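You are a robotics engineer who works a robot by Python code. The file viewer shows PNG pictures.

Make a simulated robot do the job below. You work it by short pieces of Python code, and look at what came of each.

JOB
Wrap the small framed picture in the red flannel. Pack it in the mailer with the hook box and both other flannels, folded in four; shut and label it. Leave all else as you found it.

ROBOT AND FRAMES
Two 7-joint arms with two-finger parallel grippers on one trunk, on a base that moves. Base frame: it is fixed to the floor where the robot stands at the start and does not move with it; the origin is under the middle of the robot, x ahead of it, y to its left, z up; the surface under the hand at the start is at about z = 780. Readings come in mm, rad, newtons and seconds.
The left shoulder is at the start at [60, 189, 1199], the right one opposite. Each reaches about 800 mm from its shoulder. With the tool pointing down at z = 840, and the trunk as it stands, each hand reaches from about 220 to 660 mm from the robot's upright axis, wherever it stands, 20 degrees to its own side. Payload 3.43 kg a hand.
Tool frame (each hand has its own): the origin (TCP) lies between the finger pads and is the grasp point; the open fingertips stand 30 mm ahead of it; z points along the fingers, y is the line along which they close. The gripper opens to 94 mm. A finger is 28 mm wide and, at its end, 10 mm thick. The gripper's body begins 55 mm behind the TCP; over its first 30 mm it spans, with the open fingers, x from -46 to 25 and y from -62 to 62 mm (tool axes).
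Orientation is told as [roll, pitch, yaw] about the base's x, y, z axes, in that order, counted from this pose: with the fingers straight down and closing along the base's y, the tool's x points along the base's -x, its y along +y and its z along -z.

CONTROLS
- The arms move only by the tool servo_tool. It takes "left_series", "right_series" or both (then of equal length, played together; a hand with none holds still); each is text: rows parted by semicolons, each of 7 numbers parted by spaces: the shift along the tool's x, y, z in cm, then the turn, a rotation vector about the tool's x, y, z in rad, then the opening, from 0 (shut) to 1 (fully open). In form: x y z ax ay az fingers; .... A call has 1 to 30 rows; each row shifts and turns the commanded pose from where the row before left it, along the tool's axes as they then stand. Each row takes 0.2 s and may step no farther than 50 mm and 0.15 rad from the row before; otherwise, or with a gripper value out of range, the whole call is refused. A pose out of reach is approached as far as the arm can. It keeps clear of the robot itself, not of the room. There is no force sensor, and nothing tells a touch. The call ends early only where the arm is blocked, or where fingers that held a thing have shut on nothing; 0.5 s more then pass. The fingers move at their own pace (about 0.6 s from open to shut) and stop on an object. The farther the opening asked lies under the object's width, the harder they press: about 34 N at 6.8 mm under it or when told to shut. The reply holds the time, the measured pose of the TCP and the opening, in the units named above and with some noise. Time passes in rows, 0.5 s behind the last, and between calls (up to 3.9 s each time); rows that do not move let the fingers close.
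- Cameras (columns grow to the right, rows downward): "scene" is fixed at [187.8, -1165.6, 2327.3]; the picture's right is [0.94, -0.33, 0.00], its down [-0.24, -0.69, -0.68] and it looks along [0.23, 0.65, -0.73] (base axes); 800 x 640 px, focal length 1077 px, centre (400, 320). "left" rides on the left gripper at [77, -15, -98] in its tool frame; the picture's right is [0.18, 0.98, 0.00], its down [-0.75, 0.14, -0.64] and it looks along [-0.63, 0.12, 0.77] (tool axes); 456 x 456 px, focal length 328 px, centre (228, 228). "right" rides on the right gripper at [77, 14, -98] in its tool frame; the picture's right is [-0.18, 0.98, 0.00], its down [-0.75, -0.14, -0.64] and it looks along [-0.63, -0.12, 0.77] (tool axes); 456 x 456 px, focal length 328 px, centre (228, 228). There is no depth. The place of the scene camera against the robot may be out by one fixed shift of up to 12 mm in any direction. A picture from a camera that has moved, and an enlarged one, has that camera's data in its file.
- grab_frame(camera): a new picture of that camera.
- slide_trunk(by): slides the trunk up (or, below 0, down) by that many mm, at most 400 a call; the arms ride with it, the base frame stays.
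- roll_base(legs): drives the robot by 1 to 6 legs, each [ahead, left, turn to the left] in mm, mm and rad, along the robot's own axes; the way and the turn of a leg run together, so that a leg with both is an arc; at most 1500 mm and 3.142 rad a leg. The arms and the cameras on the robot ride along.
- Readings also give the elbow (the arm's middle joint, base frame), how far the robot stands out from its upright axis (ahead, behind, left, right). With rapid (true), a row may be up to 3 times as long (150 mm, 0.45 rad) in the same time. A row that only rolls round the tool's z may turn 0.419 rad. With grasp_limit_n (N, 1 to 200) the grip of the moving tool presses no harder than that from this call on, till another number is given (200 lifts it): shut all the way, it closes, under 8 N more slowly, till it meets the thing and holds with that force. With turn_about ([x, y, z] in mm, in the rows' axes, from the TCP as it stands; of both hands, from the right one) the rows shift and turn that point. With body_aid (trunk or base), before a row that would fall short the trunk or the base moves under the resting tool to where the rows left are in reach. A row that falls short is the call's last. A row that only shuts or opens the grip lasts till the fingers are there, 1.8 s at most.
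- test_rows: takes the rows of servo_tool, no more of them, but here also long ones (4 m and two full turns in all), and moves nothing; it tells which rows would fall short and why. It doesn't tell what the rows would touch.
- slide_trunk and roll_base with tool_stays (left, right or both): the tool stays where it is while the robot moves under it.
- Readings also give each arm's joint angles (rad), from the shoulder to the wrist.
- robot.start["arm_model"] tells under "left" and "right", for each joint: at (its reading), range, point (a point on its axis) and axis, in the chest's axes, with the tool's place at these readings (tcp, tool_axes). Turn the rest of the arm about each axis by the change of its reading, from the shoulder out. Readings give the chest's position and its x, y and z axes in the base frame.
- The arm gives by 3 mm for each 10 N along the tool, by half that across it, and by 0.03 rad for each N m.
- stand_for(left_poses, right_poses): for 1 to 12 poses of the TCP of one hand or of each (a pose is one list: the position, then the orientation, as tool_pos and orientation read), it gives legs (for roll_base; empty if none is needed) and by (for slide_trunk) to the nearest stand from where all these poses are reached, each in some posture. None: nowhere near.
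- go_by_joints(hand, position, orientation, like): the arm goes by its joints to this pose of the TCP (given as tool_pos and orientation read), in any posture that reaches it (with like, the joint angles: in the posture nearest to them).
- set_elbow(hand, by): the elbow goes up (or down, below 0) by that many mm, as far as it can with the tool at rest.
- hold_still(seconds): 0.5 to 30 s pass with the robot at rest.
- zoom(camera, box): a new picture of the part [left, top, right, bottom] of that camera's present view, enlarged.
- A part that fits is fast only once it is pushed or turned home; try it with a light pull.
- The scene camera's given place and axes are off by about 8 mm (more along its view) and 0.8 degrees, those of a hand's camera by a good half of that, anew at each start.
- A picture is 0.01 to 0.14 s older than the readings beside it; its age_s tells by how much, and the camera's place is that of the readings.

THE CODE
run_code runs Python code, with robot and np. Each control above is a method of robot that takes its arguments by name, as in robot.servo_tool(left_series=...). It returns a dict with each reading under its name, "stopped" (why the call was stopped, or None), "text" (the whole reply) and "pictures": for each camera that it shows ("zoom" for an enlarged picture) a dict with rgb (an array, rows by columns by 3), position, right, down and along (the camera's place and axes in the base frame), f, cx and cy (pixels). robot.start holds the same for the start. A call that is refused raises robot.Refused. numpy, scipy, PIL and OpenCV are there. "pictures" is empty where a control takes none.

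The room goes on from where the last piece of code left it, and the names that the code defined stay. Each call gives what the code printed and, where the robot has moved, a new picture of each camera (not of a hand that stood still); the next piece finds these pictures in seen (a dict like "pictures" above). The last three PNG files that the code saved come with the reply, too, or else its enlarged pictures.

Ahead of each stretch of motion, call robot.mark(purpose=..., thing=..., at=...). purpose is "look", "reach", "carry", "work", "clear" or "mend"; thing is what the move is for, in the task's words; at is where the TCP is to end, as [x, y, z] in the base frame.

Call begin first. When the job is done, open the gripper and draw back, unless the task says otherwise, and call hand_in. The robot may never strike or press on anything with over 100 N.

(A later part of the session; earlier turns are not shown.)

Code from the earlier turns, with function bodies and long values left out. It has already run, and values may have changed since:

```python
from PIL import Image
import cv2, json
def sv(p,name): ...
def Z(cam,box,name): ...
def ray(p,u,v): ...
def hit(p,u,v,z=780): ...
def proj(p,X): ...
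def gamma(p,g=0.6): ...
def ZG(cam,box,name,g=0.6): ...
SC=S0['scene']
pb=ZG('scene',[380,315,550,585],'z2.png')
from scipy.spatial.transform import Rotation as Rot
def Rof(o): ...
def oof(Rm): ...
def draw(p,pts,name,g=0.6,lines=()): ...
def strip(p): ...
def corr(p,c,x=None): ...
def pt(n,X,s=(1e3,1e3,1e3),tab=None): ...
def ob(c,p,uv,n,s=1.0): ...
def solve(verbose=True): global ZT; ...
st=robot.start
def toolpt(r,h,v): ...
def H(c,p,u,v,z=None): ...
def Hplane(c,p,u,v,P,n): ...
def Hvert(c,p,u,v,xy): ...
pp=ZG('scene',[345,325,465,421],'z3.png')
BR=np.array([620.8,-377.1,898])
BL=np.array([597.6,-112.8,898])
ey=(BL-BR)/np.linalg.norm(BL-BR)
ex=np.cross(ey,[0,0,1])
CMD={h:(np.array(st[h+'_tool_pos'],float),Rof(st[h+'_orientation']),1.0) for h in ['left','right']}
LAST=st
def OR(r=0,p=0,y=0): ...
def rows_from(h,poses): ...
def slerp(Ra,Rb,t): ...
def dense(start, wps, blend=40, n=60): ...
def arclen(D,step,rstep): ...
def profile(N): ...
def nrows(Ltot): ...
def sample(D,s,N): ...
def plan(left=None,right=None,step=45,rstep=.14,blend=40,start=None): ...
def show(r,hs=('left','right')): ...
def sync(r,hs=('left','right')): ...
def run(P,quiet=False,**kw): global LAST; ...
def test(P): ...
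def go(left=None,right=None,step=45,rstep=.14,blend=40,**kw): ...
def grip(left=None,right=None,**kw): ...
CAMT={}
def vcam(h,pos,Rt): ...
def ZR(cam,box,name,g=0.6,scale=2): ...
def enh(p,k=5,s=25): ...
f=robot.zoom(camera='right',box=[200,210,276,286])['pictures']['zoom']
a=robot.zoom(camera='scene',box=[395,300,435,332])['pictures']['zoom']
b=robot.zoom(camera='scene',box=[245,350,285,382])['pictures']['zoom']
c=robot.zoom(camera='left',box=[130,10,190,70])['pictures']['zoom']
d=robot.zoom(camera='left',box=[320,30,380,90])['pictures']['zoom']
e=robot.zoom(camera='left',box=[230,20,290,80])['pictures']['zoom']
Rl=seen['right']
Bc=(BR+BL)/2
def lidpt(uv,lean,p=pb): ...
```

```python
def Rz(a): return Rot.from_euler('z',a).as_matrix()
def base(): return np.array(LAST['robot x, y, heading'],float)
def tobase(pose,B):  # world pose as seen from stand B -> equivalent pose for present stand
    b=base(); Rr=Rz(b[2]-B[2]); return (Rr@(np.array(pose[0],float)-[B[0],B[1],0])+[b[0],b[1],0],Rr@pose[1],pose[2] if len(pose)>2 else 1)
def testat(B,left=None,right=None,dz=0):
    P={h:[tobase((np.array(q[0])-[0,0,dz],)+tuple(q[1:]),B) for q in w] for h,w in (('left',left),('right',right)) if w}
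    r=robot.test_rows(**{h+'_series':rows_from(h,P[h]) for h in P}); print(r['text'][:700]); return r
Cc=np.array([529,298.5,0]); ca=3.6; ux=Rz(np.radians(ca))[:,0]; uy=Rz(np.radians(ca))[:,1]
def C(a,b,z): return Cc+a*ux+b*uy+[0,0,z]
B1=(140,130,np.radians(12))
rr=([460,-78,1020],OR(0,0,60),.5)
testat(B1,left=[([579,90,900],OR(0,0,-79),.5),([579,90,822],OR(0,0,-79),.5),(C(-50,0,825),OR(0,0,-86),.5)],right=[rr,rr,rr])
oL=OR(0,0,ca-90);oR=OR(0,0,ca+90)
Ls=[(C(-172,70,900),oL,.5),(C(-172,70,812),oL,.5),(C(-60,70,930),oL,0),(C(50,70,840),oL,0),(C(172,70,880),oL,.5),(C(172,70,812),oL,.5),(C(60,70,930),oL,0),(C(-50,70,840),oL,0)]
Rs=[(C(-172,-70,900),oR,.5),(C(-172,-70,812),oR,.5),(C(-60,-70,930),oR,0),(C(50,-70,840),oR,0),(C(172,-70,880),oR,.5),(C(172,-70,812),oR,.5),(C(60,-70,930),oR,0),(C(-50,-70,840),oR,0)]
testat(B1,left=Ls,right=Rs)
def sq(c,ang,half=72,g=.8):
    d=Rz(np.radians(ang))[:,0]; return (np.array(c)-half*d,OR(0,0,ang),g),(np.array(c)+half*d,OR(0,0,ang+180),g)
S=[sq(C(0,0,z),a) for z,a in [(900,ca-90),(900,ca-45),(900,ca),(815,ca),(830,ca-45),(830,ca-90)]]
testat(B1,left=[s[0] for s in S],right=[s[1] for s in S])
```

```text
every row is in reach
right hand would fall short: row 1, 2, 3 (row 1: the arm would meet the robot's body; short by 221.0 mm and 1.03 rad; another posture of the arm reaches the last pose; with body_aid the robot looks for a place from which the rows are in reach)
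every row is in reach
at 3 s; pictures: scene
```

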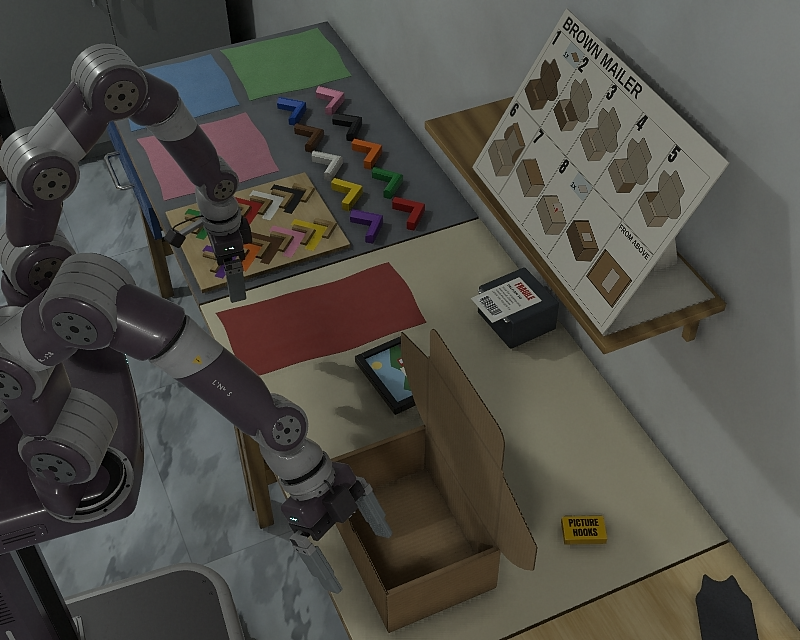

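```python
l0=(C(-50,0,900),oL,.5)
testat(B1,left=[l0,Ls[0]]+Ls,right=[rr,([420,100,950],oR,.5)]+Rs)
for hw in (40,50,60):
    testat(B1,left=[l0,(C(-50,hw,900),oL,.5)],right=[rr,(C(-50,-hw,900),oR,.5)])
```

```text
every row is in reach
every row is in reach
every row is in reach
every row is in reach
at 3 s; pictures: scene
```

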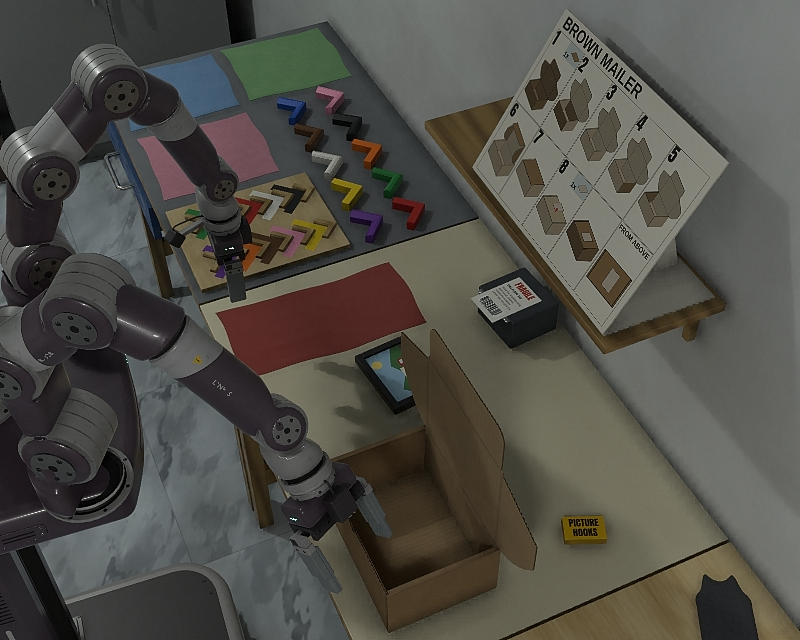

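```python
AM=st['arm_model']
def fk(h,q):
    m=AM[h]; Rr=np.eye(3); t=np.zeros(3); P=[];A=[]
    for i in range(7):
        p=Rr@np.array(m['point'][i])+t; a=Rr@np.array(m['axis'][i]); a/=np.linalg.norm(a); P.append(p);A.append(a)
        Q=Rot.from_rotvec(a*(q[i]-m['at'][i])).as_matrix(); Rr=Q@Rr; t=Q@(t-p)+p
    return np.array(P),np.array(A),Rr@np.array(m['tcp'])+t,Rr@np.array(m['tool_axes']).T
def chest(B=None,z=None):
    B=base() if B is None else B; z=LAST['chest position'][2] if z is None else z
    return Rz(B[2]),np.array([B[0]-1,B[1]+2,z])
def ik(h,pos,Rt,q0,ch,it=40):
    Rc,pc_=ch; pos=Rc.T@(np.array(pos)-pc_); Rt=Rc.T@Rt; q=np.array(q0,float); rg=np.array(AM[h]['range'])
    for k in range(it):
        P,A,t,Rm=fk(h,q); e=np.concatenate([(pos-t)/300,Rot.from_matrix(Rt@Rm.T).as_rotvec()])
        if np.linalg.norm(e)<1e-3: break
        J=np.vstack([np.cross(A,t-P).T/300,A.T]); e=e*min(1,.3/np.linalg.norm(e)); w=np.ones(7)
        for _ in range(3):
            Jw=J*w; dq=w*(Jw.T@np.linalg.solve(Jw@Jw.T+1e-4*np.eye(6),e))
            bad=((q+dq<rg[:,0])|(q+dq>rg[:,1]))&(w>0)
            if not bad.any(): break
            w[bad]=0
        q=np.clip(q+dq,rg[:,0],rg[:,1])
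    P,A,t,Rm=fk(h,q)
    return q,max(np.linalg.norm(pos-t),300*np.linalg.norm(Rot.from_matrix(Rt@Rm.T).as_rotvec()))
def boxpts(lo,hi,d=12):
    g=[np.linspace(a,b,max(2,int(np.ceil((b-a)/d))+1)) for a,b in zip(lo,hi)]; G=np.array(np.meshgrid(*g)).reshape(3,-1).T
    return G[((G==np.array(lo))|(G==np.array(hi))).any(1)]
def handpts(h,g):
    o=47*g; s=-15 if h=='left' else 14
    parts=dict(f=np.vstack([boxpts([-14,o,0],[14,o+10,30],7),boxpts([-14,-o-10,0],[14,-o,30],7),boxpts([-15,o,-55],[15,o+17,0]),boxpts([-15,-o-17,-55],[15,-o,0])]),
      body=np.vstack([boxpts([-25,-50,-120],[25,50,-55]),boxpts([-46,-22,-115],[-25,22,-60])]))
    c,M=CAMT[h]; parts['cam']=np.vstack([c+boxpts([-22,-22,-25],[22,22,2])@M.T,np.linspace([40,0,-140],c-M[:,2]*25,6)+[0,0,8]])
    return parts
def spheres(h,q,g,ch):
    P,A,t,Rm=fk(h,q); S=[]
    def cap(a,b,r,n): 
        for x in np.linspace(a,b,8): S.append((*x,r,n))
    cap(P[1],P[2],55,0);cap(P[2],P[3],55,1);cap(P[3]-A[3]*25,P[3]+A[3]*25,58,2);cap(P[3],P[4],48,3);cap(P[4],P[5],42,4);cap(P[5]-A[5]*18,P[5]+A[5]*18,44,5);cap(P[5],t-Rm[:,2]*145,46,6)
    for k,(n,X) in enumerate(handpts(h,g).items()):
        for x in X@Rm.T+t: S.append((*x,0,7+k))
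    S=np.array(S); S[:,:3]=S[:,:3]@ch[0].T+ch[1]; return S
PN=['upper1','upper2','elbow','fore1','fore2','wrist','j7','finger','body','cam']
from scipy.spatial.distance import cdist
def clear(Sa,Sb):
    D=cdist(Sa[:,:3],Sb[:,:3])-Sa[:,3:4]-Sb[:,3][None]; i,j=np.unravel_index(D.argmin(),D.shape); return D[i,j],int(Sa[i,4]),int(Sb[j,4])
def M3(a,b,z): return Bc*[1,1,0]+a*ex+b*ey+[0,0,z]   # mailer frame: a=0 at the back wall
def envpts(lid=True):
    E=[]
    for X in [boxpts([-188,-133,782],[-185,133,898]),boxpts([-3,-133,782],[0,133,898]),boxpts([-188,122,782],[0,133,898]),boxpts([-188,-133,782],[0,-122,898])]: E+=[(*x,0,0) for x in X]
    if lid:
        for X in [boxpts([-4,-122,898],[0,122,1155]),boxpts([-4,-228,960],[0,228,1060]),boxpts([-4,-190,915],[0,190,1075])]: E+=[(*x,0,1) for x in X]
    E=np.array(E); E[:,:3]=E[:,:1]*ex+E[:,1:2]*ey+E[:,2:3]*np.array([0,0,1])+Bc*[1,1,0]; return E
ENV=envpts()
def check(P,B=None,z=None,q0=None,start=None,env=None,every=1):
    ch=chest(B,z); env=ENV if env is None else env; start=start or CMD
    q={h:np.array((q0 or {}).get(h,LAST[h+'_joint angles'])) for h in ('left','right')}
    N=len(next(iter(P.values()))); worst={}
    for i in range(N):
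        S={}
        for h in q:
            if h in P:
                q[h],e=ik(h,P[h][i][0],P[h][i][1],q[h],ch)
                if e>worst.get('ik'+h,(2,))[0]: worst['ik'+h]=(round(e),i)
            if i%every==0 or i==N-1: S[h]=spheres(h,q[h],P[h][i][2] if h in P else start[h][2],ch)
        if not S: continue
        d,a,b=clear(S['left'],S['right'])
        if d<worst.get('arms',(1e9,))[0]: worst['arms']=(round(d),i,PN[a],PN[b])
        for h in P:
            if len(env):
                d,a,b=clear(S[h],env)
                if d<worst.get('env'+h,(1e9,))[0]: worst['env'+h]=(round(d),i,PN[a],['wall','lid','other'][b])
            k=(S[h][:,2]-S[h][:,3]); m=S[h][:,4]!=7; j=np.argmin(k[m])
            if k[m][j]<worst.get('low'+h,(1e9,))[0]: worst['low'+h]=(round(k[m][j]),i,PN[int(S[h][m][j,4])])
    print(N,'rows',worst); return q
# predicted run at stand B1
b=base()
def fromb(pose,B):
    Rr=Rz(B[2]-b[2]); return (Rr@(pose[0]-[b[0],b[1],0])+[B[0],B[1],0],Rr@pose[1],pose[2])
rloc=tobase(rr,B1); print(rloc[0],np.degrees(oof(rloc[1])))
P=plan(right=[rloc]); q=check(P)
s0={'left':fromb(CMD['left'],B1),'right':(np.array(rr[0],float),rr[1],.5)}
def sim(s0,q,**k):
    P=plan(start=s0,**k); q=check(P,B=B1,q0=q,start=s0); s=dict(s0); s.update({h:P[h][-1] for h in P}); return s,q
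s,q=sim(s0,q,left=[([579,90,900],OR(0,0,-79),.4),([579,90,822],OR(0,0,-79),.4),([579,90,860],None,0),(C(-50,0,860),oL,0),(C(-50,0,825),oL,0)])
s,q=sim(s,q,left=[(C(-50,0,880),oL,.5),Ls[0],Ls[1]],right=[([420,100,950],oR,.5),Rs[0],Rs[1]])
s,q=sim(s,q,left=Ls[2:],right=Rs[2:])
s,q=sim(s,q,left=[x[0] for x in S],right=[x[1] for x in S])
```

```text
[ 272.2 -273.7 1020. ] [ 0.   0.  47.9]
15 rows {'arms': (266, 0, 'upper1', 'upper1'), 'envright': (149, 13, 'finger', 'wall'), 'lowright': (1075, 14, 'body')}
20 rows {'arms': (99, 11, 'wrist', 'body'), 'envleft': (50, 12, 'wrist', 'lid'), 'lowleft': (880, 19, 'body')}
11 rows {'arms': (6, 10, 'upper2', 'elbow'), 'envleft': (271, 0, 'wrist', 'lid'), 'lowleft': (867, 10, 'body'), 'envright': (78, 0, 'body', 'lid'), 'lowright': (867, 10, 'body')}
18 rows {'arms': (14, 0, 'elbow', 'elbow'), 'envleft': (328, 6, 'wrist', 'lid'), 'lowleft': (884, 0, 'body'), 'envright': (136, 6, 'cam', 'lid'), 'lowright': (884, 0, 'body')}
27 rows {'arms': (-10, 14, 'elbow', 'elbow'), 'envleft': (278, 13, 'wrist', 'lid'), 'lowleft': (874, 15, 'body'), 'envright': (140, 2, 'cam', 'lid'), 'lowright': (874, 14, 'body')}
at 3 s; pictures: none, as the robot has not moved
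```

```python
def overlay(p,name,hs=('left','right')):
    im=gamma(p).copy(); q=corr(p,'scene')
    Rc=np.array(LAST['chest axes']).T; ch=(Rc,np.array(LAST['chest position']))
    for h in hs:
        for s in spheres(h,LAST[h+'_joint angles'],LAST[h+'_gripper_width']/94,ch):
            u,v=proj(q,s[:3]); d=(s[:3]-q['position'])@q['along']
            cv2.circle(im,(int(u),int(v)),max(0,int(s[3]*q['f']/d)),(0,255,0),1)
    Image.fromarray(im).save(name)
def spheres(h,q,g,ch):
    P,A,t,Rm=fk(h,q); S=[]
    def cap(a,b,r,n,k=6): 
        for x in np.linspace(a,b,k): S.append((*x,r,n))
    cap(P[1],P[2],50,0);cap(P[2],P[3],46,1);cap(P[3]-A[3]*18,P[3]+A[3]*18,52,2,3);cap(P[3],P[4],44,3,4);cap(P[4],P[5],37,4,8);cap(P[5]-A[5]*12,P[5]+A[5]*12,40,5,3);cap(P[5],t-Rm[:,2]*140,42,6,4)
    for k,(n,X) in enumerate(handpts(h,g).items()):
        for x in X@Rm.T+t: S.append((*x,0,7+k))
    S=np.array(S); S[:,:3]=S[:,:3]@ch[0].T+ch[1]; return S
overlay(robot.zoom(camera='scene',box=[0,30,330,330])['pictures']['zoom'],'z1.png')
overlay(robot.zoom(camera='scene',box=[0,230,420,600])['pictures']['zoom'],'z2.png')
overlay(robot.zoom(camera='scene',box=[140,160,310,310])['pictures']['zoom'],'z3.png')
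```

```text
at 3 s; pictures: z1.png, z2.png, z3.png
```

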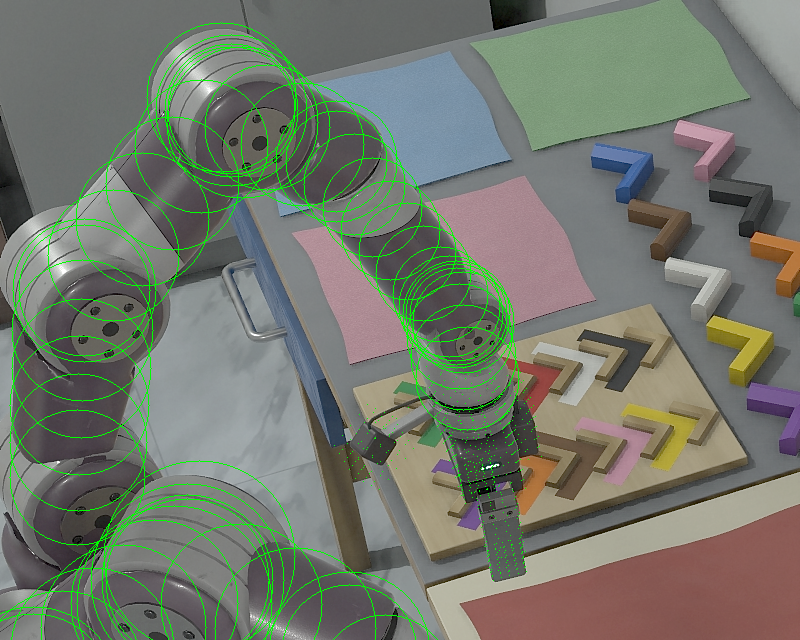

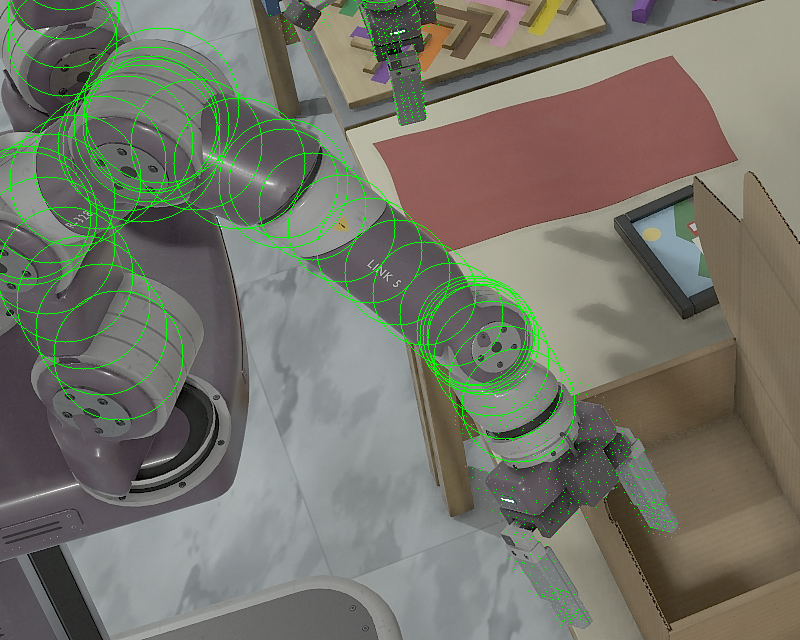

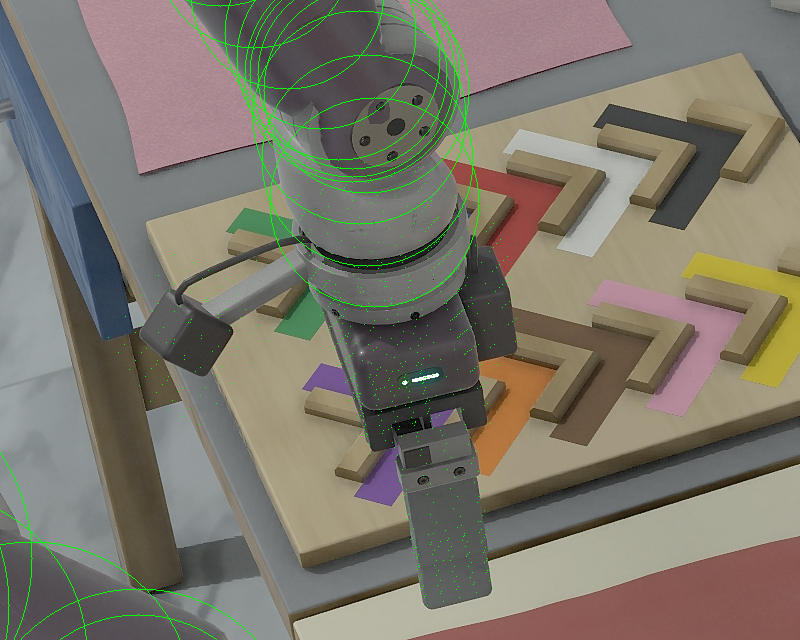

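```python
def handpts(h,g):
    o=47*g
    parts=dict(f=np.vstack([boxpts([-14,o,0],[14,o+10,30],7),boxpts([-14,-o-10,0],[14,-o,30],7),boxpts([-15,o,-55],[15,o+15,0]),boxpts([-15,-o-15,-55],[15,-o,0])]),
      body=np.vstack([boxpts([-25,-46,-115],[25,46,-55]),boxpts([-46,-22,-110],[-25,22,-60])]))
    c,M=CAMT[h]; parts['cam']=np.vstack([c+boxpts([-15,-15,-25],[15,15,1],8)@M.T,np.linspace([35,0,-125],c-M[:,2]*15,6)+[0,0,6]])
    return parts
for B1 in [(140,130,np.radians(12)),(130,140,np.radians(16)),(150,110,np.radians(20))]:
    print(B1)
    q=check(plan(right=[tobase(rr,B1)]))
    s0={'left':fromb(CMD['left'],B1),'right':(np.array(rr[0],float),rr[1],.5)}
    s,q=sim(s0,q,left=[([579,90,900],OR(0,0,-79),.4),([579,90,822],OR(0,0,-79),.4),([579,90,860],None,0),(C(-50,0,860),oL,0),(C(-50,0,825),oL,0)])
    s,q=sim(s,q,left=[(C(-50,0,880),oL,.5),Ls[0],Ls[1]],right=[([420,100,950],oR,.5),Rs[0],Rs[1]])
    s,q=sim(s,q,left=Ls[2:],right=Rs[2:])
    s,q=sim(s,q,left=[x[0] for x in S],right=[x[1] for x in S])
```

```text
(140, 130, np.float64(0.20943951023931956))
15 rows {'arms': (276, 0, 'upper1', 'upper1'), 'envright': (149, 13, 'finger', 'wall'), 'lowright': (1075, 14, 'body')}
20 rows {'arms': (109, 11, 'wrist', 'body'), 'envleft': (59, 12, 'wrist', 'lid'), 'lowleft': (880, 19, 'body')}
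11 rows {'arms': (25, 10, 'upper2', 'elbow'), 'envleft': (280, 0, 'wrist', 'lid'), 'lowleft': (867, 10, 'body'), 'envright': (81, 0, 'body', 'lid'), 'lowright': (867, 10, 'body')}
18 rows {'arms': (32, 0, 'elbow', 'elbow'), 'envleft': (338, 6, 'wrist', 'lid'), 'lowleft': (884, 0, 'body'), 'envright': (143, 6, 'cam', 'lid'), 'lowright': (884, 0, 'body')}
27 rows {'arms': (9, 14, 'fore1', 'fore1'), 'envleft': (286, 13, 'body', 'lid'), 'lowleft': (874, 15, 'body'), 'envright': (146, 2, 'cam', 'lid'), 'lowright': (874, 14, 'body')}
(130, 140, np.float64(0.2792526803190927))
15 rows {'arms': (276, 0, 'upper1', 'upper1'), 'envright': (160, 6, 'finger', 'wall'), 'lowright': (1075, 14, 'body')}
21 rows {'arms': (107, 12, 'wrist', 'body'), 'envleft': (59, 13, 'wrist', 'lid'), 'lowleft': (880, 20, 'body')}
11 rows {'arms': (2, 10, 'elbow', 'elbow'), 'envleft': (280, 0, 'wrist', 'lid'), 'lowleft': (867, 10, 'body'), 'envright': (81, 0, 'body', 'lid'), 'lowright': (867, 10, 'body')}
18 rows {'arms': (6, 0, 'elbow', 'elbow'), 'envleft': (338, 6, 'wrist', 'lid'), 'lowleft': (884, 0, 'body'), 'envright': (143, 6, 'cam', 'lid'), 'lowright': (884, 0, 'body')}
27 rows {'arms': (2, 14, 'elbow', 'elbow'), 'envleft': (286, 13, 'body', 'lid'), 'lowleft': (874, 15, 'body'), 'envright': (146, 2, 'cam', 'lid'), 'lowright': (874, 14, 'body')}
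(150, 110, np.float64(0.3490658503988659))
14 rows {'arms': (276, 0, 'upper1', 'upper1'), 'envright': (165, 3, 'finger', 'wall'), 'lowright': (1075, 13, 'body')}
21 rows {'arms': (108, 12, 'wrist', 'body'), 'envleft': (58, 13, 'wrist', 'lid'), 'lowleft': (880, 20, 'body')}
11 rows {'arms': (29, 10, 'upper2', 'elbow'), 'envleft': (280, 0, 'wrist', 'lid'), 'lowleft': (867, 10, 'body'), 'envright': (81, 0, 'body', 'lid'), 'lowright': (867, 10, 'body')}
18 rows {'arms': (30, 0, 'elbow', 'elbow'), 'envleft': (338, 6, 'wrist', 'lid'), 'lowleft': (884, 0, 'body'), 'envright': (143, 6, 'cam', 'lid'), 'lowright': (884, 0, 'body')}
27 rows {'arms': (11, 14, 'elbow', 'elbow'), 'envleft': (286, 13, 'body', 'lid'), 'lowleft': (874, 15, 'body'), 'envright': (146, 2, 'cam', 'lid'), 'lowright': (874, 14, 'body')}
at 3 s; pictures: none, as the robot has not moved
```

```python
B1=(140,130,np.radians(12))
def leg(B):
    b=base(); th=(B[2]-b[2]+np.pi)%(2*np.pi)-np.pi; d=(Rz(-b[2])@[B[0]-b[0],B[1]-b[1],0])[:2]
    if abs(th)>1e-4:
        V=np.array([[np.sin(th),-(1-np.cos(th))],[1-np.cos(th),np.sin(th)]])/th; d=np.linalg.solve(V,d)
    return [float(d[0]),float(d[1]),float(th)]
def drive(B=None,legs=None,**kw):
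    global LAST
    r=robot.roll_base(legs=legs or [leg(B)],**kw); LAST=r; sync(r); show(r); 
    if r['stopped']: print(r['text'])
    return r
robot.mark(purpose='reach',thing='red flannel',at=[460,-78,1020])
r=go(right=[tobase(rr,B1)])
robot.mark(purpose='reach',thing='small framed picture',at=[579,90,822])
r=drive(B1); print(r['text'])
```

```text
right [ 270.2 -272.8 1020.8] [-0.2  0.1 48.2] w 46.9 err [-2.   0.9  0.8] j [0.38, 0.24, 0.16, 2.52, -0.01, 0.21, -1.21]
t 6.4 stopped None base [2.7, -3.4, -0.001] chest z 1196.6
left [ 444.2  464.1 1006.1] [ 0.  -0.2 11.8] w 94.0 err [0. 0. 0.] j [0.24, 0.28, 0.43, 2.04, 0.0, 0.39, -0.23]
right [ 460.6  -79.  1021.2] [-0.2  0.1 59.5] w 46.9 err [0. 0. 0.] j [0.38, 0.24, 0.16, 2.52, -0.01, 0.22, -1.21]
t 8.4 stopped None base [139.6, 135.4, 0.199] chest z 1196.7
time: 8.4
left_tool_pos: [444.2, 464.1, 1006.1]
left_orientation: [0.0, -0.004, 0.206]
left_gripper_width: 94.0
left_joint angles: [0.241, 0.276, 0.429, 2.037, 0.0, 0.394, -0.234]
left_elbow: [317.0, 404.1, 1447.8]
right_tool_pos: [460.6, -79.0, 1021.2]
right_orientation: [-0.003, 0.002, 1.038]
right_gripper_width: 46.9
right_joint angles: [0.379, 0.244, 0.159, 2.519, -0.007, 0.215, -1.211]
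right_elbow: [366.9, -63.0, 1483.0]
trunk travel left (down, up): [-769.0, 221.0]
robot x, y, heading: [139.6, 135.4, 0.199]
stands out: [410.0, 250.0, 320.0, 340.0]
chest position: [142.4, 134.8, 1196.7]
chest axes: [[0.98, 0.1991, -0.0018], [-0.1991, 0.98, -0.0007], [0.0017, 0.0011, 1.0]]
at 8 s; pictures: scene, right, left
```

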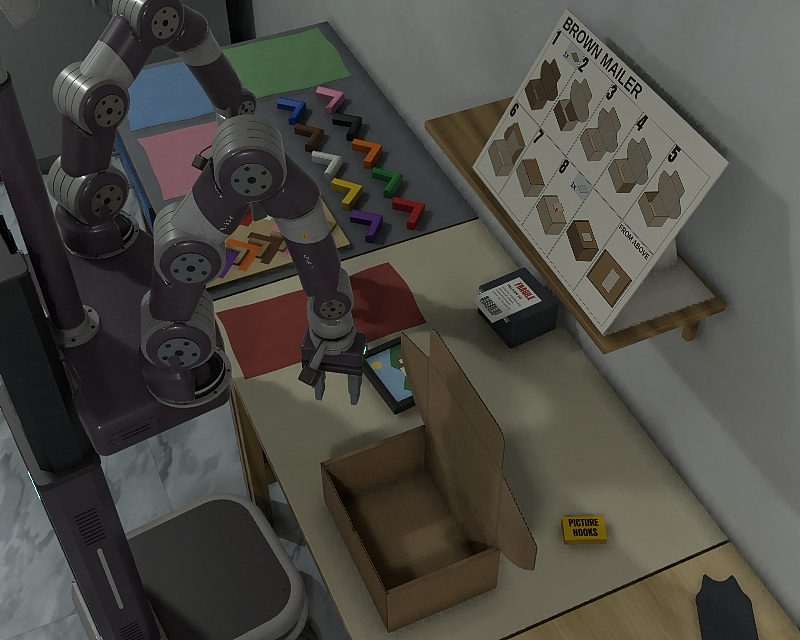

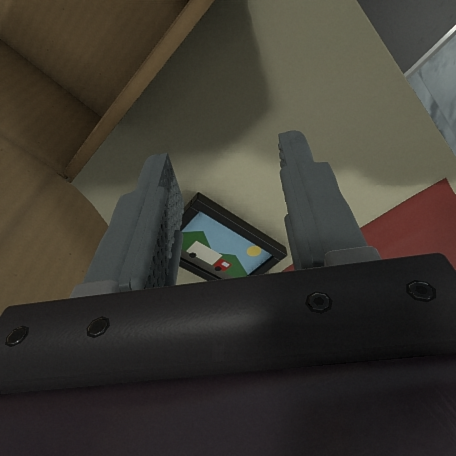

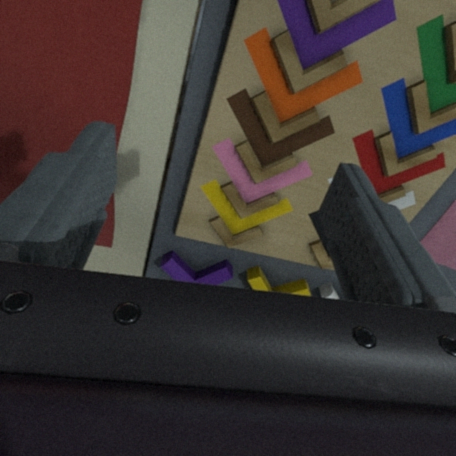

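```python
Rb=seen['right']; Lb=seen['left']
print('red A',H('right',Rb,446,178,784),'pic NR',H('right',Rb,198,193),'pic NL',H('right',Rb,287,247),'red C',H('left',Lb,113,246,784))
q1=ZG('right',[165,180,305,300],'z1.png')
P=plan(left=[([560,150,930],OR(0,0,-65),.45),([578.6,89.9,880],OR(0,0,-79),.36)],blend=80); check(P)
robot.mark(purpose='reach',thing='small framed picture',at=[579,90,822])
r=run(P)
q2=ZG('left',[90,20,370,300],'z2.png')
```

```text
red A [350.  188.1 784. ] pic NR [587.2  12.2 782.1] pic NL [556.3 159.7 782.1] red C [708.  406.2 784. ]
13 rows {'arms': (108, 12, 'wrist', 'body'), 'envleft': (61, 12, 'body', 'lid'), 'lowleft': (935, 12, 'body')}
left [576.6  89.3 881.8] [  0.1   0.3 -79.1] w 33.0 err [-2.  -0.6  1.8] j [-0.73, 1.01, 0.28, 1.24, -0.01, 0.6, -0.85]
t 12.3 stopped None base [139.5, 135.3, 0.199] chest z 1196.4
at 12 s; pictures: scene, left, z1.png, z2.png
```

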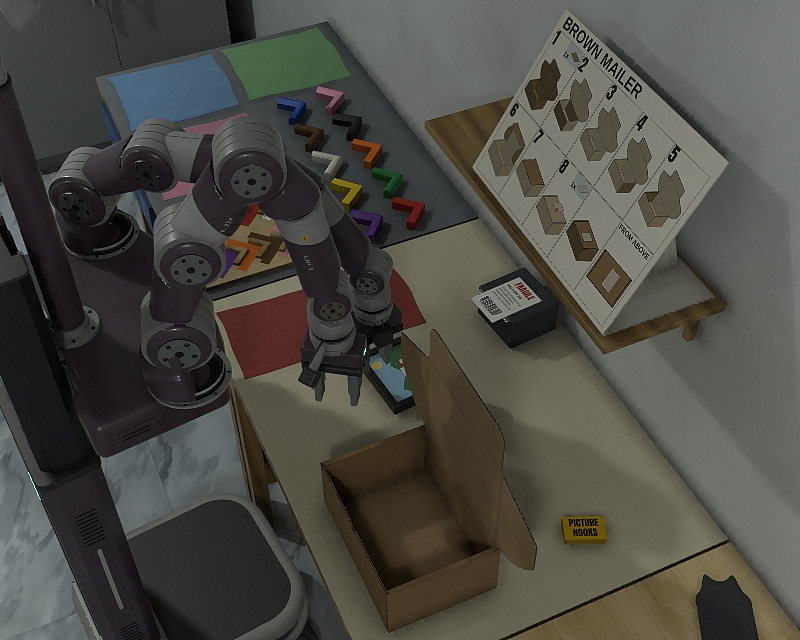

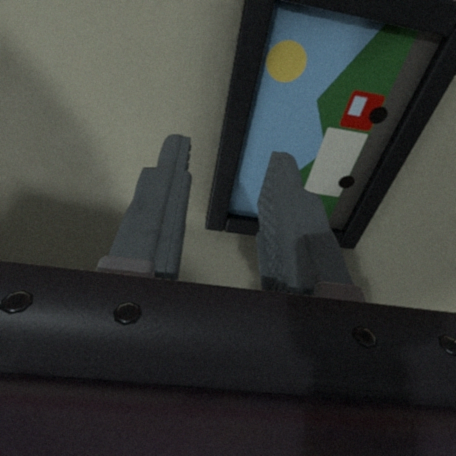

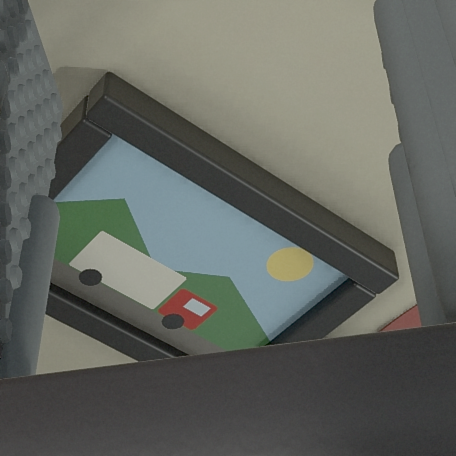

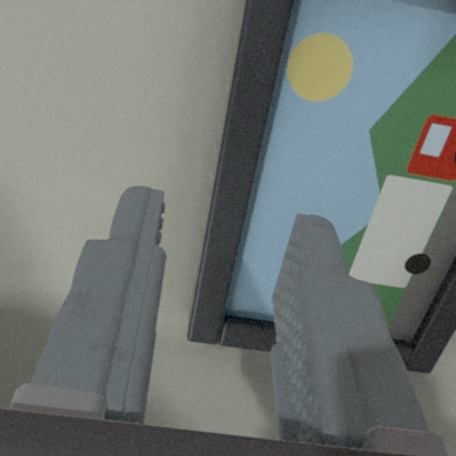

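```python
def tri(obs):
    A=np.zeros((3,3));bb=np.zeros(3);rays=[]
    for c,p,uv in obs:
        o,d=ray(corr(p,c),*uv); M=np.eye(3)-np.outer(d,d); A+=M; bb+=M@o; rays.append((o,M))
    X=np.linalg.solve(A,bb); return X,[round(float(np.linalg.norm(M@(X-o))),1) for o,M in rays]
print('sun',tri([('scene',pp,(212,270)),('right',q1,(290,264)),('left',q2,(320,67))]))
print('NR',tri([('scene',pp,(332,563)),('right',q1,(106,98)),('left',q2,(189,341))]))
print('wheel',tri([('right',q1,(90,277)),('left',q2,(418,264))]))
print('bar by left cam',[H('left',q2,*uv,798) for uv in [(189,341),(220,344),(246,2),(293,2),(432,373)]])
def fingerlines(r,h):
    o=r[h+'_gripper_width']/2; Ls=[]
    for s in (-1,1):
        Ls.append([toolpt(r,h,v) for v in [(14,s*o,0),(14,s*o,30),(14,s*(o+10),30),(14,s*(o+10),0)]]); Ls.append([toolpt(r,h,v) for v in [(14,s*o,30),(-14,s*o,30),(-14,s*o,0)]])
    return Ls
q3=robot.zoom(camera='left',box=[150,100,320,270])['pictures']['zoom']
draw(corr(q3,'left'),[],'z1.png',lines=fingerlines(LAST,'left')); Image.open('z1.png').resize((912,912),Image.LANCZOS).save('z1.png')
q4=robot.zoom(camera='right',box=[140,100,320,280])['pictures']['zoom']
draw(corr(q4,'right'),[],'z2.png',lines=fingerlines(LAST,'right')); Image.open('z2.png').resize((912,912),Image.LANCZOS).save('z2.png')
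```

```text
sun (array([592.5, 131.5, 789.8]), [1.8, 1.7, 0.7])
NR (array([587.5,  13.2, 798. ]), [1.4, 1.2, 2.0])
wheel (array([665.2,  80.1, 788.6]), [1.6, 1.6])
bar by left cam [array([589.6,  12.8, 798. ]), array([603. ,  16.1, 798. ]), array([563.1, 140.3, 798. ]), array([575.8, 145.3, 798. ]), array([701.9,  35.5, 798. ])]
at 12 s; pictures: z1.png, z2.png
```

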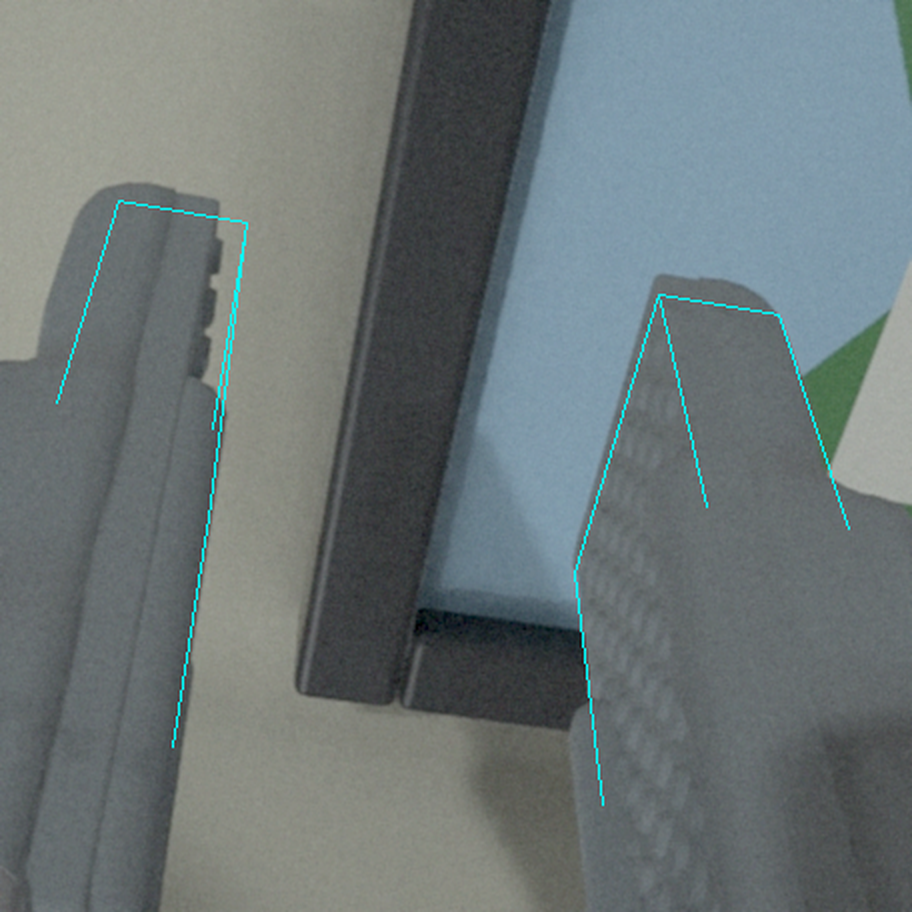

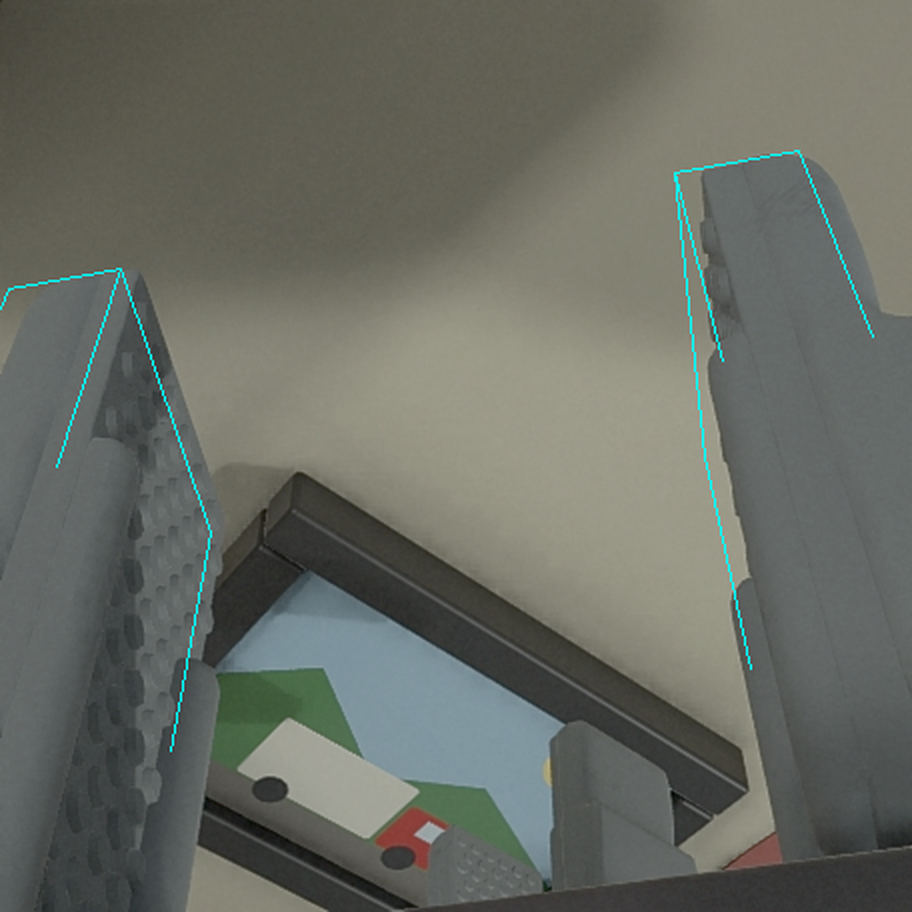

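```python
r=go(left=[([581.5,90,821.5],OR(0,0,-78.5),.33)],step=22)
q3=ZG('left',[130,60,330,260],'z1.png')
q4=ZG('right',[165,180,305,300],'z2.png')
```

```text
left [580.1  89.  825.4] [  0.5   0.1 -78.5] w 33.0 err [-1.4 -1.   3.9] j [-0.73, 1.18, 0.28, 1.12, -0.01, 0.55, -0.83]
t 13.5 stopped None base [139.5, 135.4, 0.199] chest z 1196.6
at 13 s; pictures: scene, left, z1.png, z2.png
```

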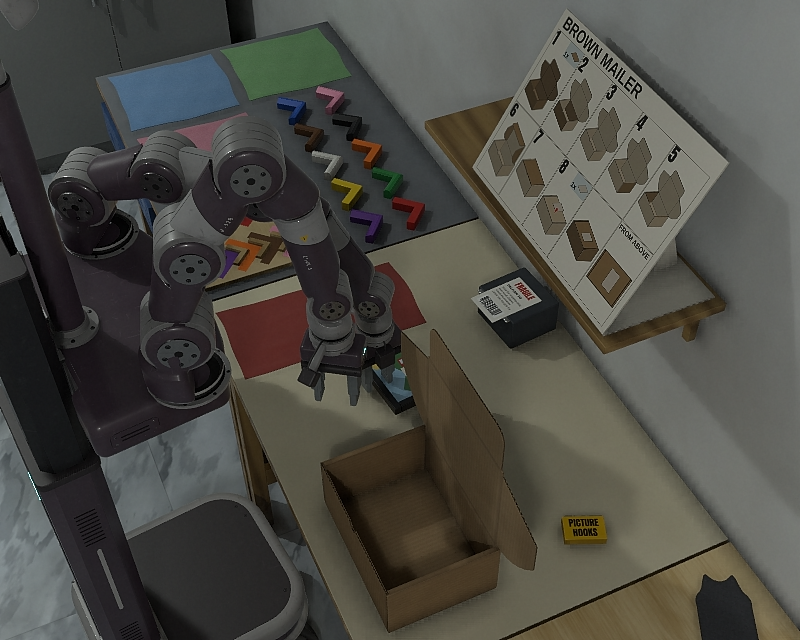

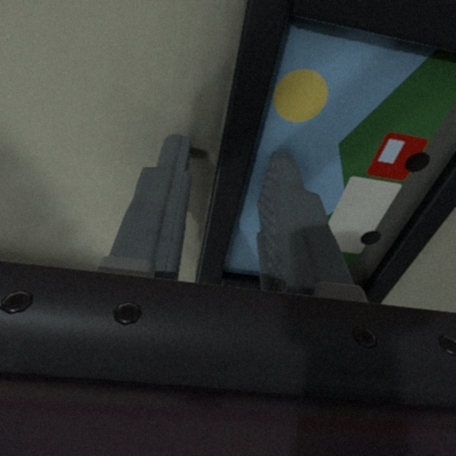

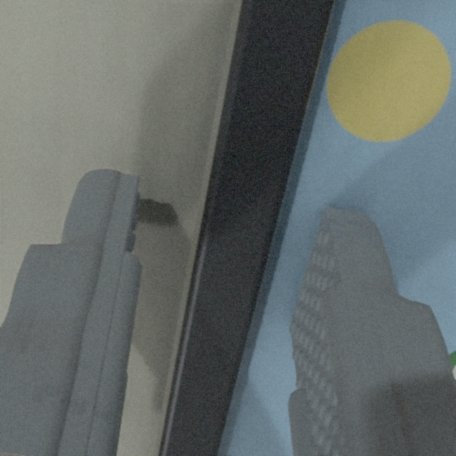

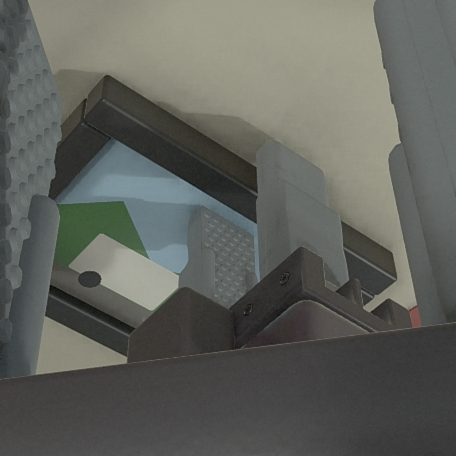

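```python
def still(t=0.5):
    global LAST
    LAST=robot.hold_still(seconds=t); show(LAST); return LAST
still()
q5=ZG('right',[205,220,281,296],'z1.png'); Image.open('z1.png').resize((912,912),Image.LANCZOS).save('z1.png')
q6=ZG('left',[130,60,330,260],'z2.png')
print('sun',tri([('left',q2,(320,67)),('left',q3,(388,81))]), H('left',q3,388,81,789), np.linalg.norm(H('left',q3,327,81,789)-H('left',q3,451,81,789)),np.linalg.norm(H('left',q2,287,67,789)-H('left',q2,353,67,789)))
```

```text
left [580.1  89.  825.4] [  0.6   0.  -78.5] w 32.9 err [-1.4 -1.   3.9] j [-0.73, 1.17, 0.28, 1.13, -0.01, 0.55, -0.83]
right [ 459.9  -80.9 1020.8] [-0.2  0.  59.5] w 46.9 err [-0.7 -1.9 -0.4] j [0.38, 0.24, 0.16, 2.52, -0.0, 0.22, -1.21]
t 14.0 stopped None base [139.5, 135.4, 0.199] chest z 1196.4
sun (array([590.3, 133.5, 802.2]), [0.1, 0.1]) [594.7 130.7 789. ] 21.78606267249844 21.5604918753194
at 14 s; pictures: scene, z1.png, z2.png
```

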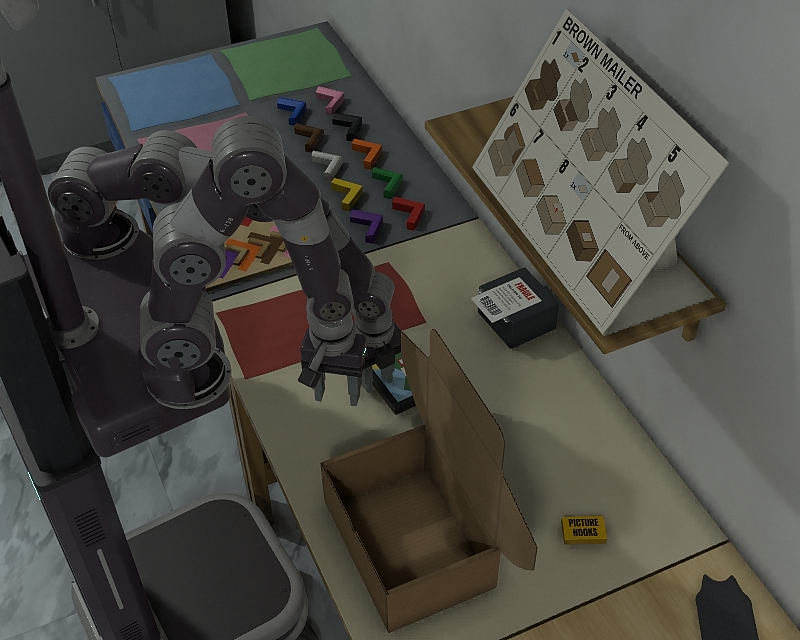

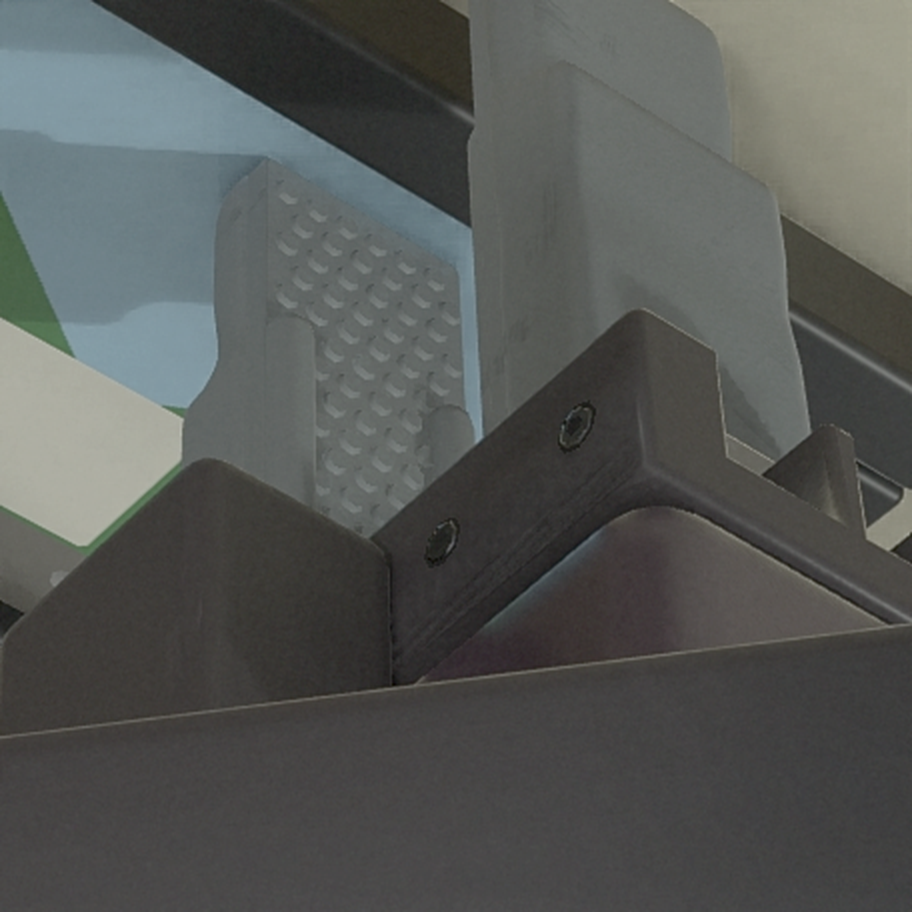

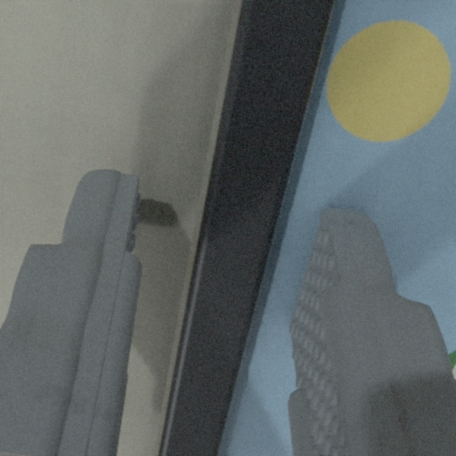

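```python
r=run({'left':[(np.array([582,90,824.3]),OR(0,0,-78.5),.33),(np.array([582,90,824.3]),OR(0,0,-78.5),0)]})
robot.mark(purpose='carry',thing='small framed picture',at=[479,295,829])
r=go(left=[([580,94,850],OR(0,0,-78.5),0)],step=15)
q5=ZG('right',[165,180,305,300],'z1.png')
```

```text
left [579.9  89.  825.9] [  0.   -0.1 -78.6] w 13.3 err [-2.1 -1.   1.6] j [-0.72, 1.17, 0.28, 1.13, 0.0, 0.56, -0.85]
t 14.6 stopped None base [139.5, 135.3, 0.199] chest z 1196.3
left [578.3  94.  851.1] [ -0.3   0.  -78.5] w 13.3 err [-1.7  0.   1.1] j [-0.71, 1.09, 0.3, 1.19, 0.01, 0.57, -0.86]
t 15.5 stopped None base [139.5, 135.4, 0.199] chest z 1196.4
at 15 s; pictures: scene, left, z1.png
```

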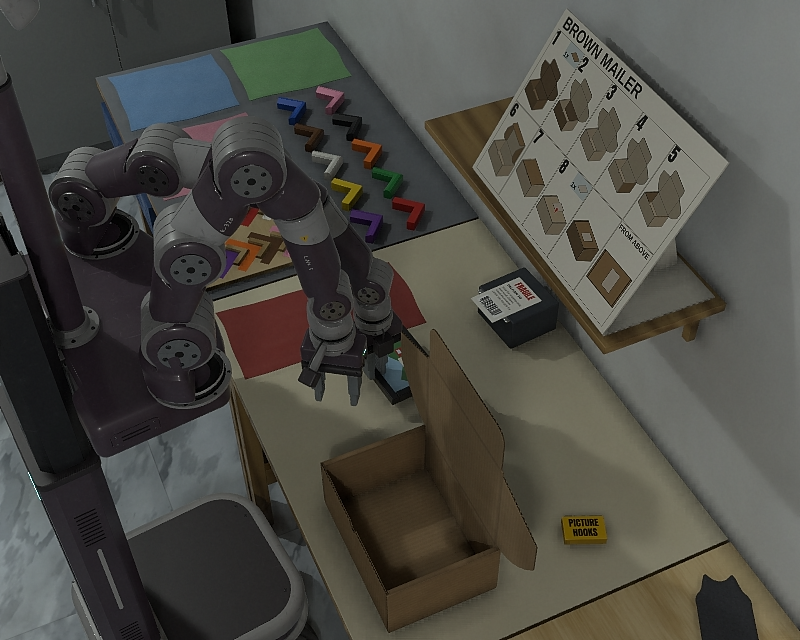

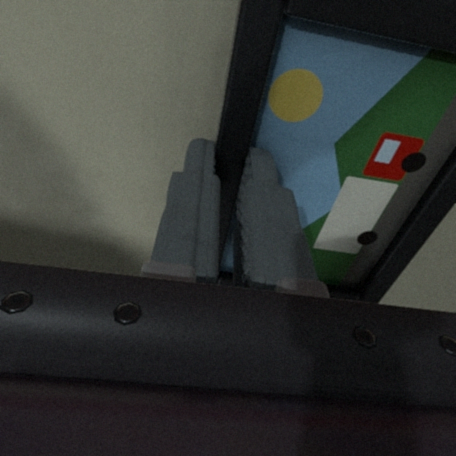

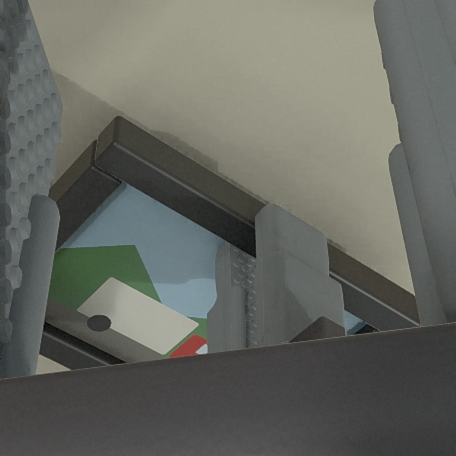

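```python
oP=OR(0,0,ca-90+0.3)
r=go(left=[([545,200,858],OR(0,0,-82),0),(C(-49.5,0,850),oP,0),(C(-49.5,0,833),oP,0)],step=35,blend=30)
r=go(left=[(C(-49.5,0,826),oP,0)],step=8)
```

```text
left [479.  294.6 834.3] [ -0.2   0.1 -86.3] w 13.3 err [-0.6 -0.8  1.3] j [-0.31, 0.75, 0.63, 1.71, -0.03, 0.05, -1.37]
t 18.3 stopped None base [139.5, 135.4, 0.199] chest z 1196.4
left [478.6 294.6 827.8] [ -0.2   0.1 -86.3] w 13.3 err [-1.  -0.8  1.8] j [-0.31, 0.77, 0.63, 1.7, -0.03, 0.04, -1.36]
t 18.9 stopped None base [139.5, 135.4, 0.199] chest z 1196.4
at 19 s; pictures: scene, left
```

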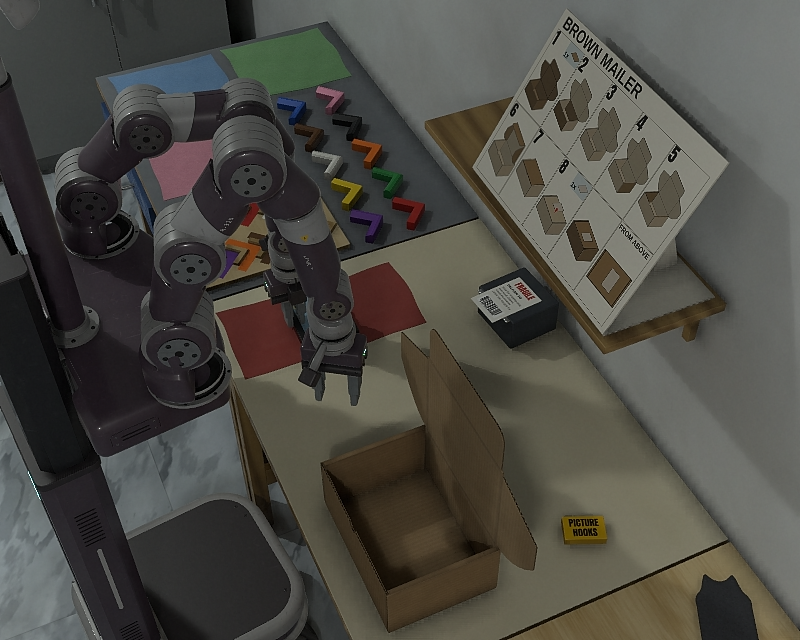

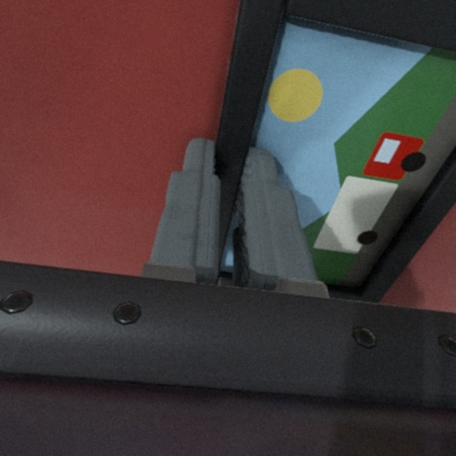

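```python
r=go(left=[(C(-49.5,0,823.5),oP,0)],step=8)
```

```text
left [478.6 294.4 826.1] [  0.1   0.1 -86.3] w 13.3 err [-1.  -1.   2.6] j [-0.31, 0.78, 0.64, 1.7, -0.05, 0.03, -1.34]
t 19.4 stopped None base [139.5, 135.4, 0.199] chest z 1196.5
at 19 s; pictures: scene
```

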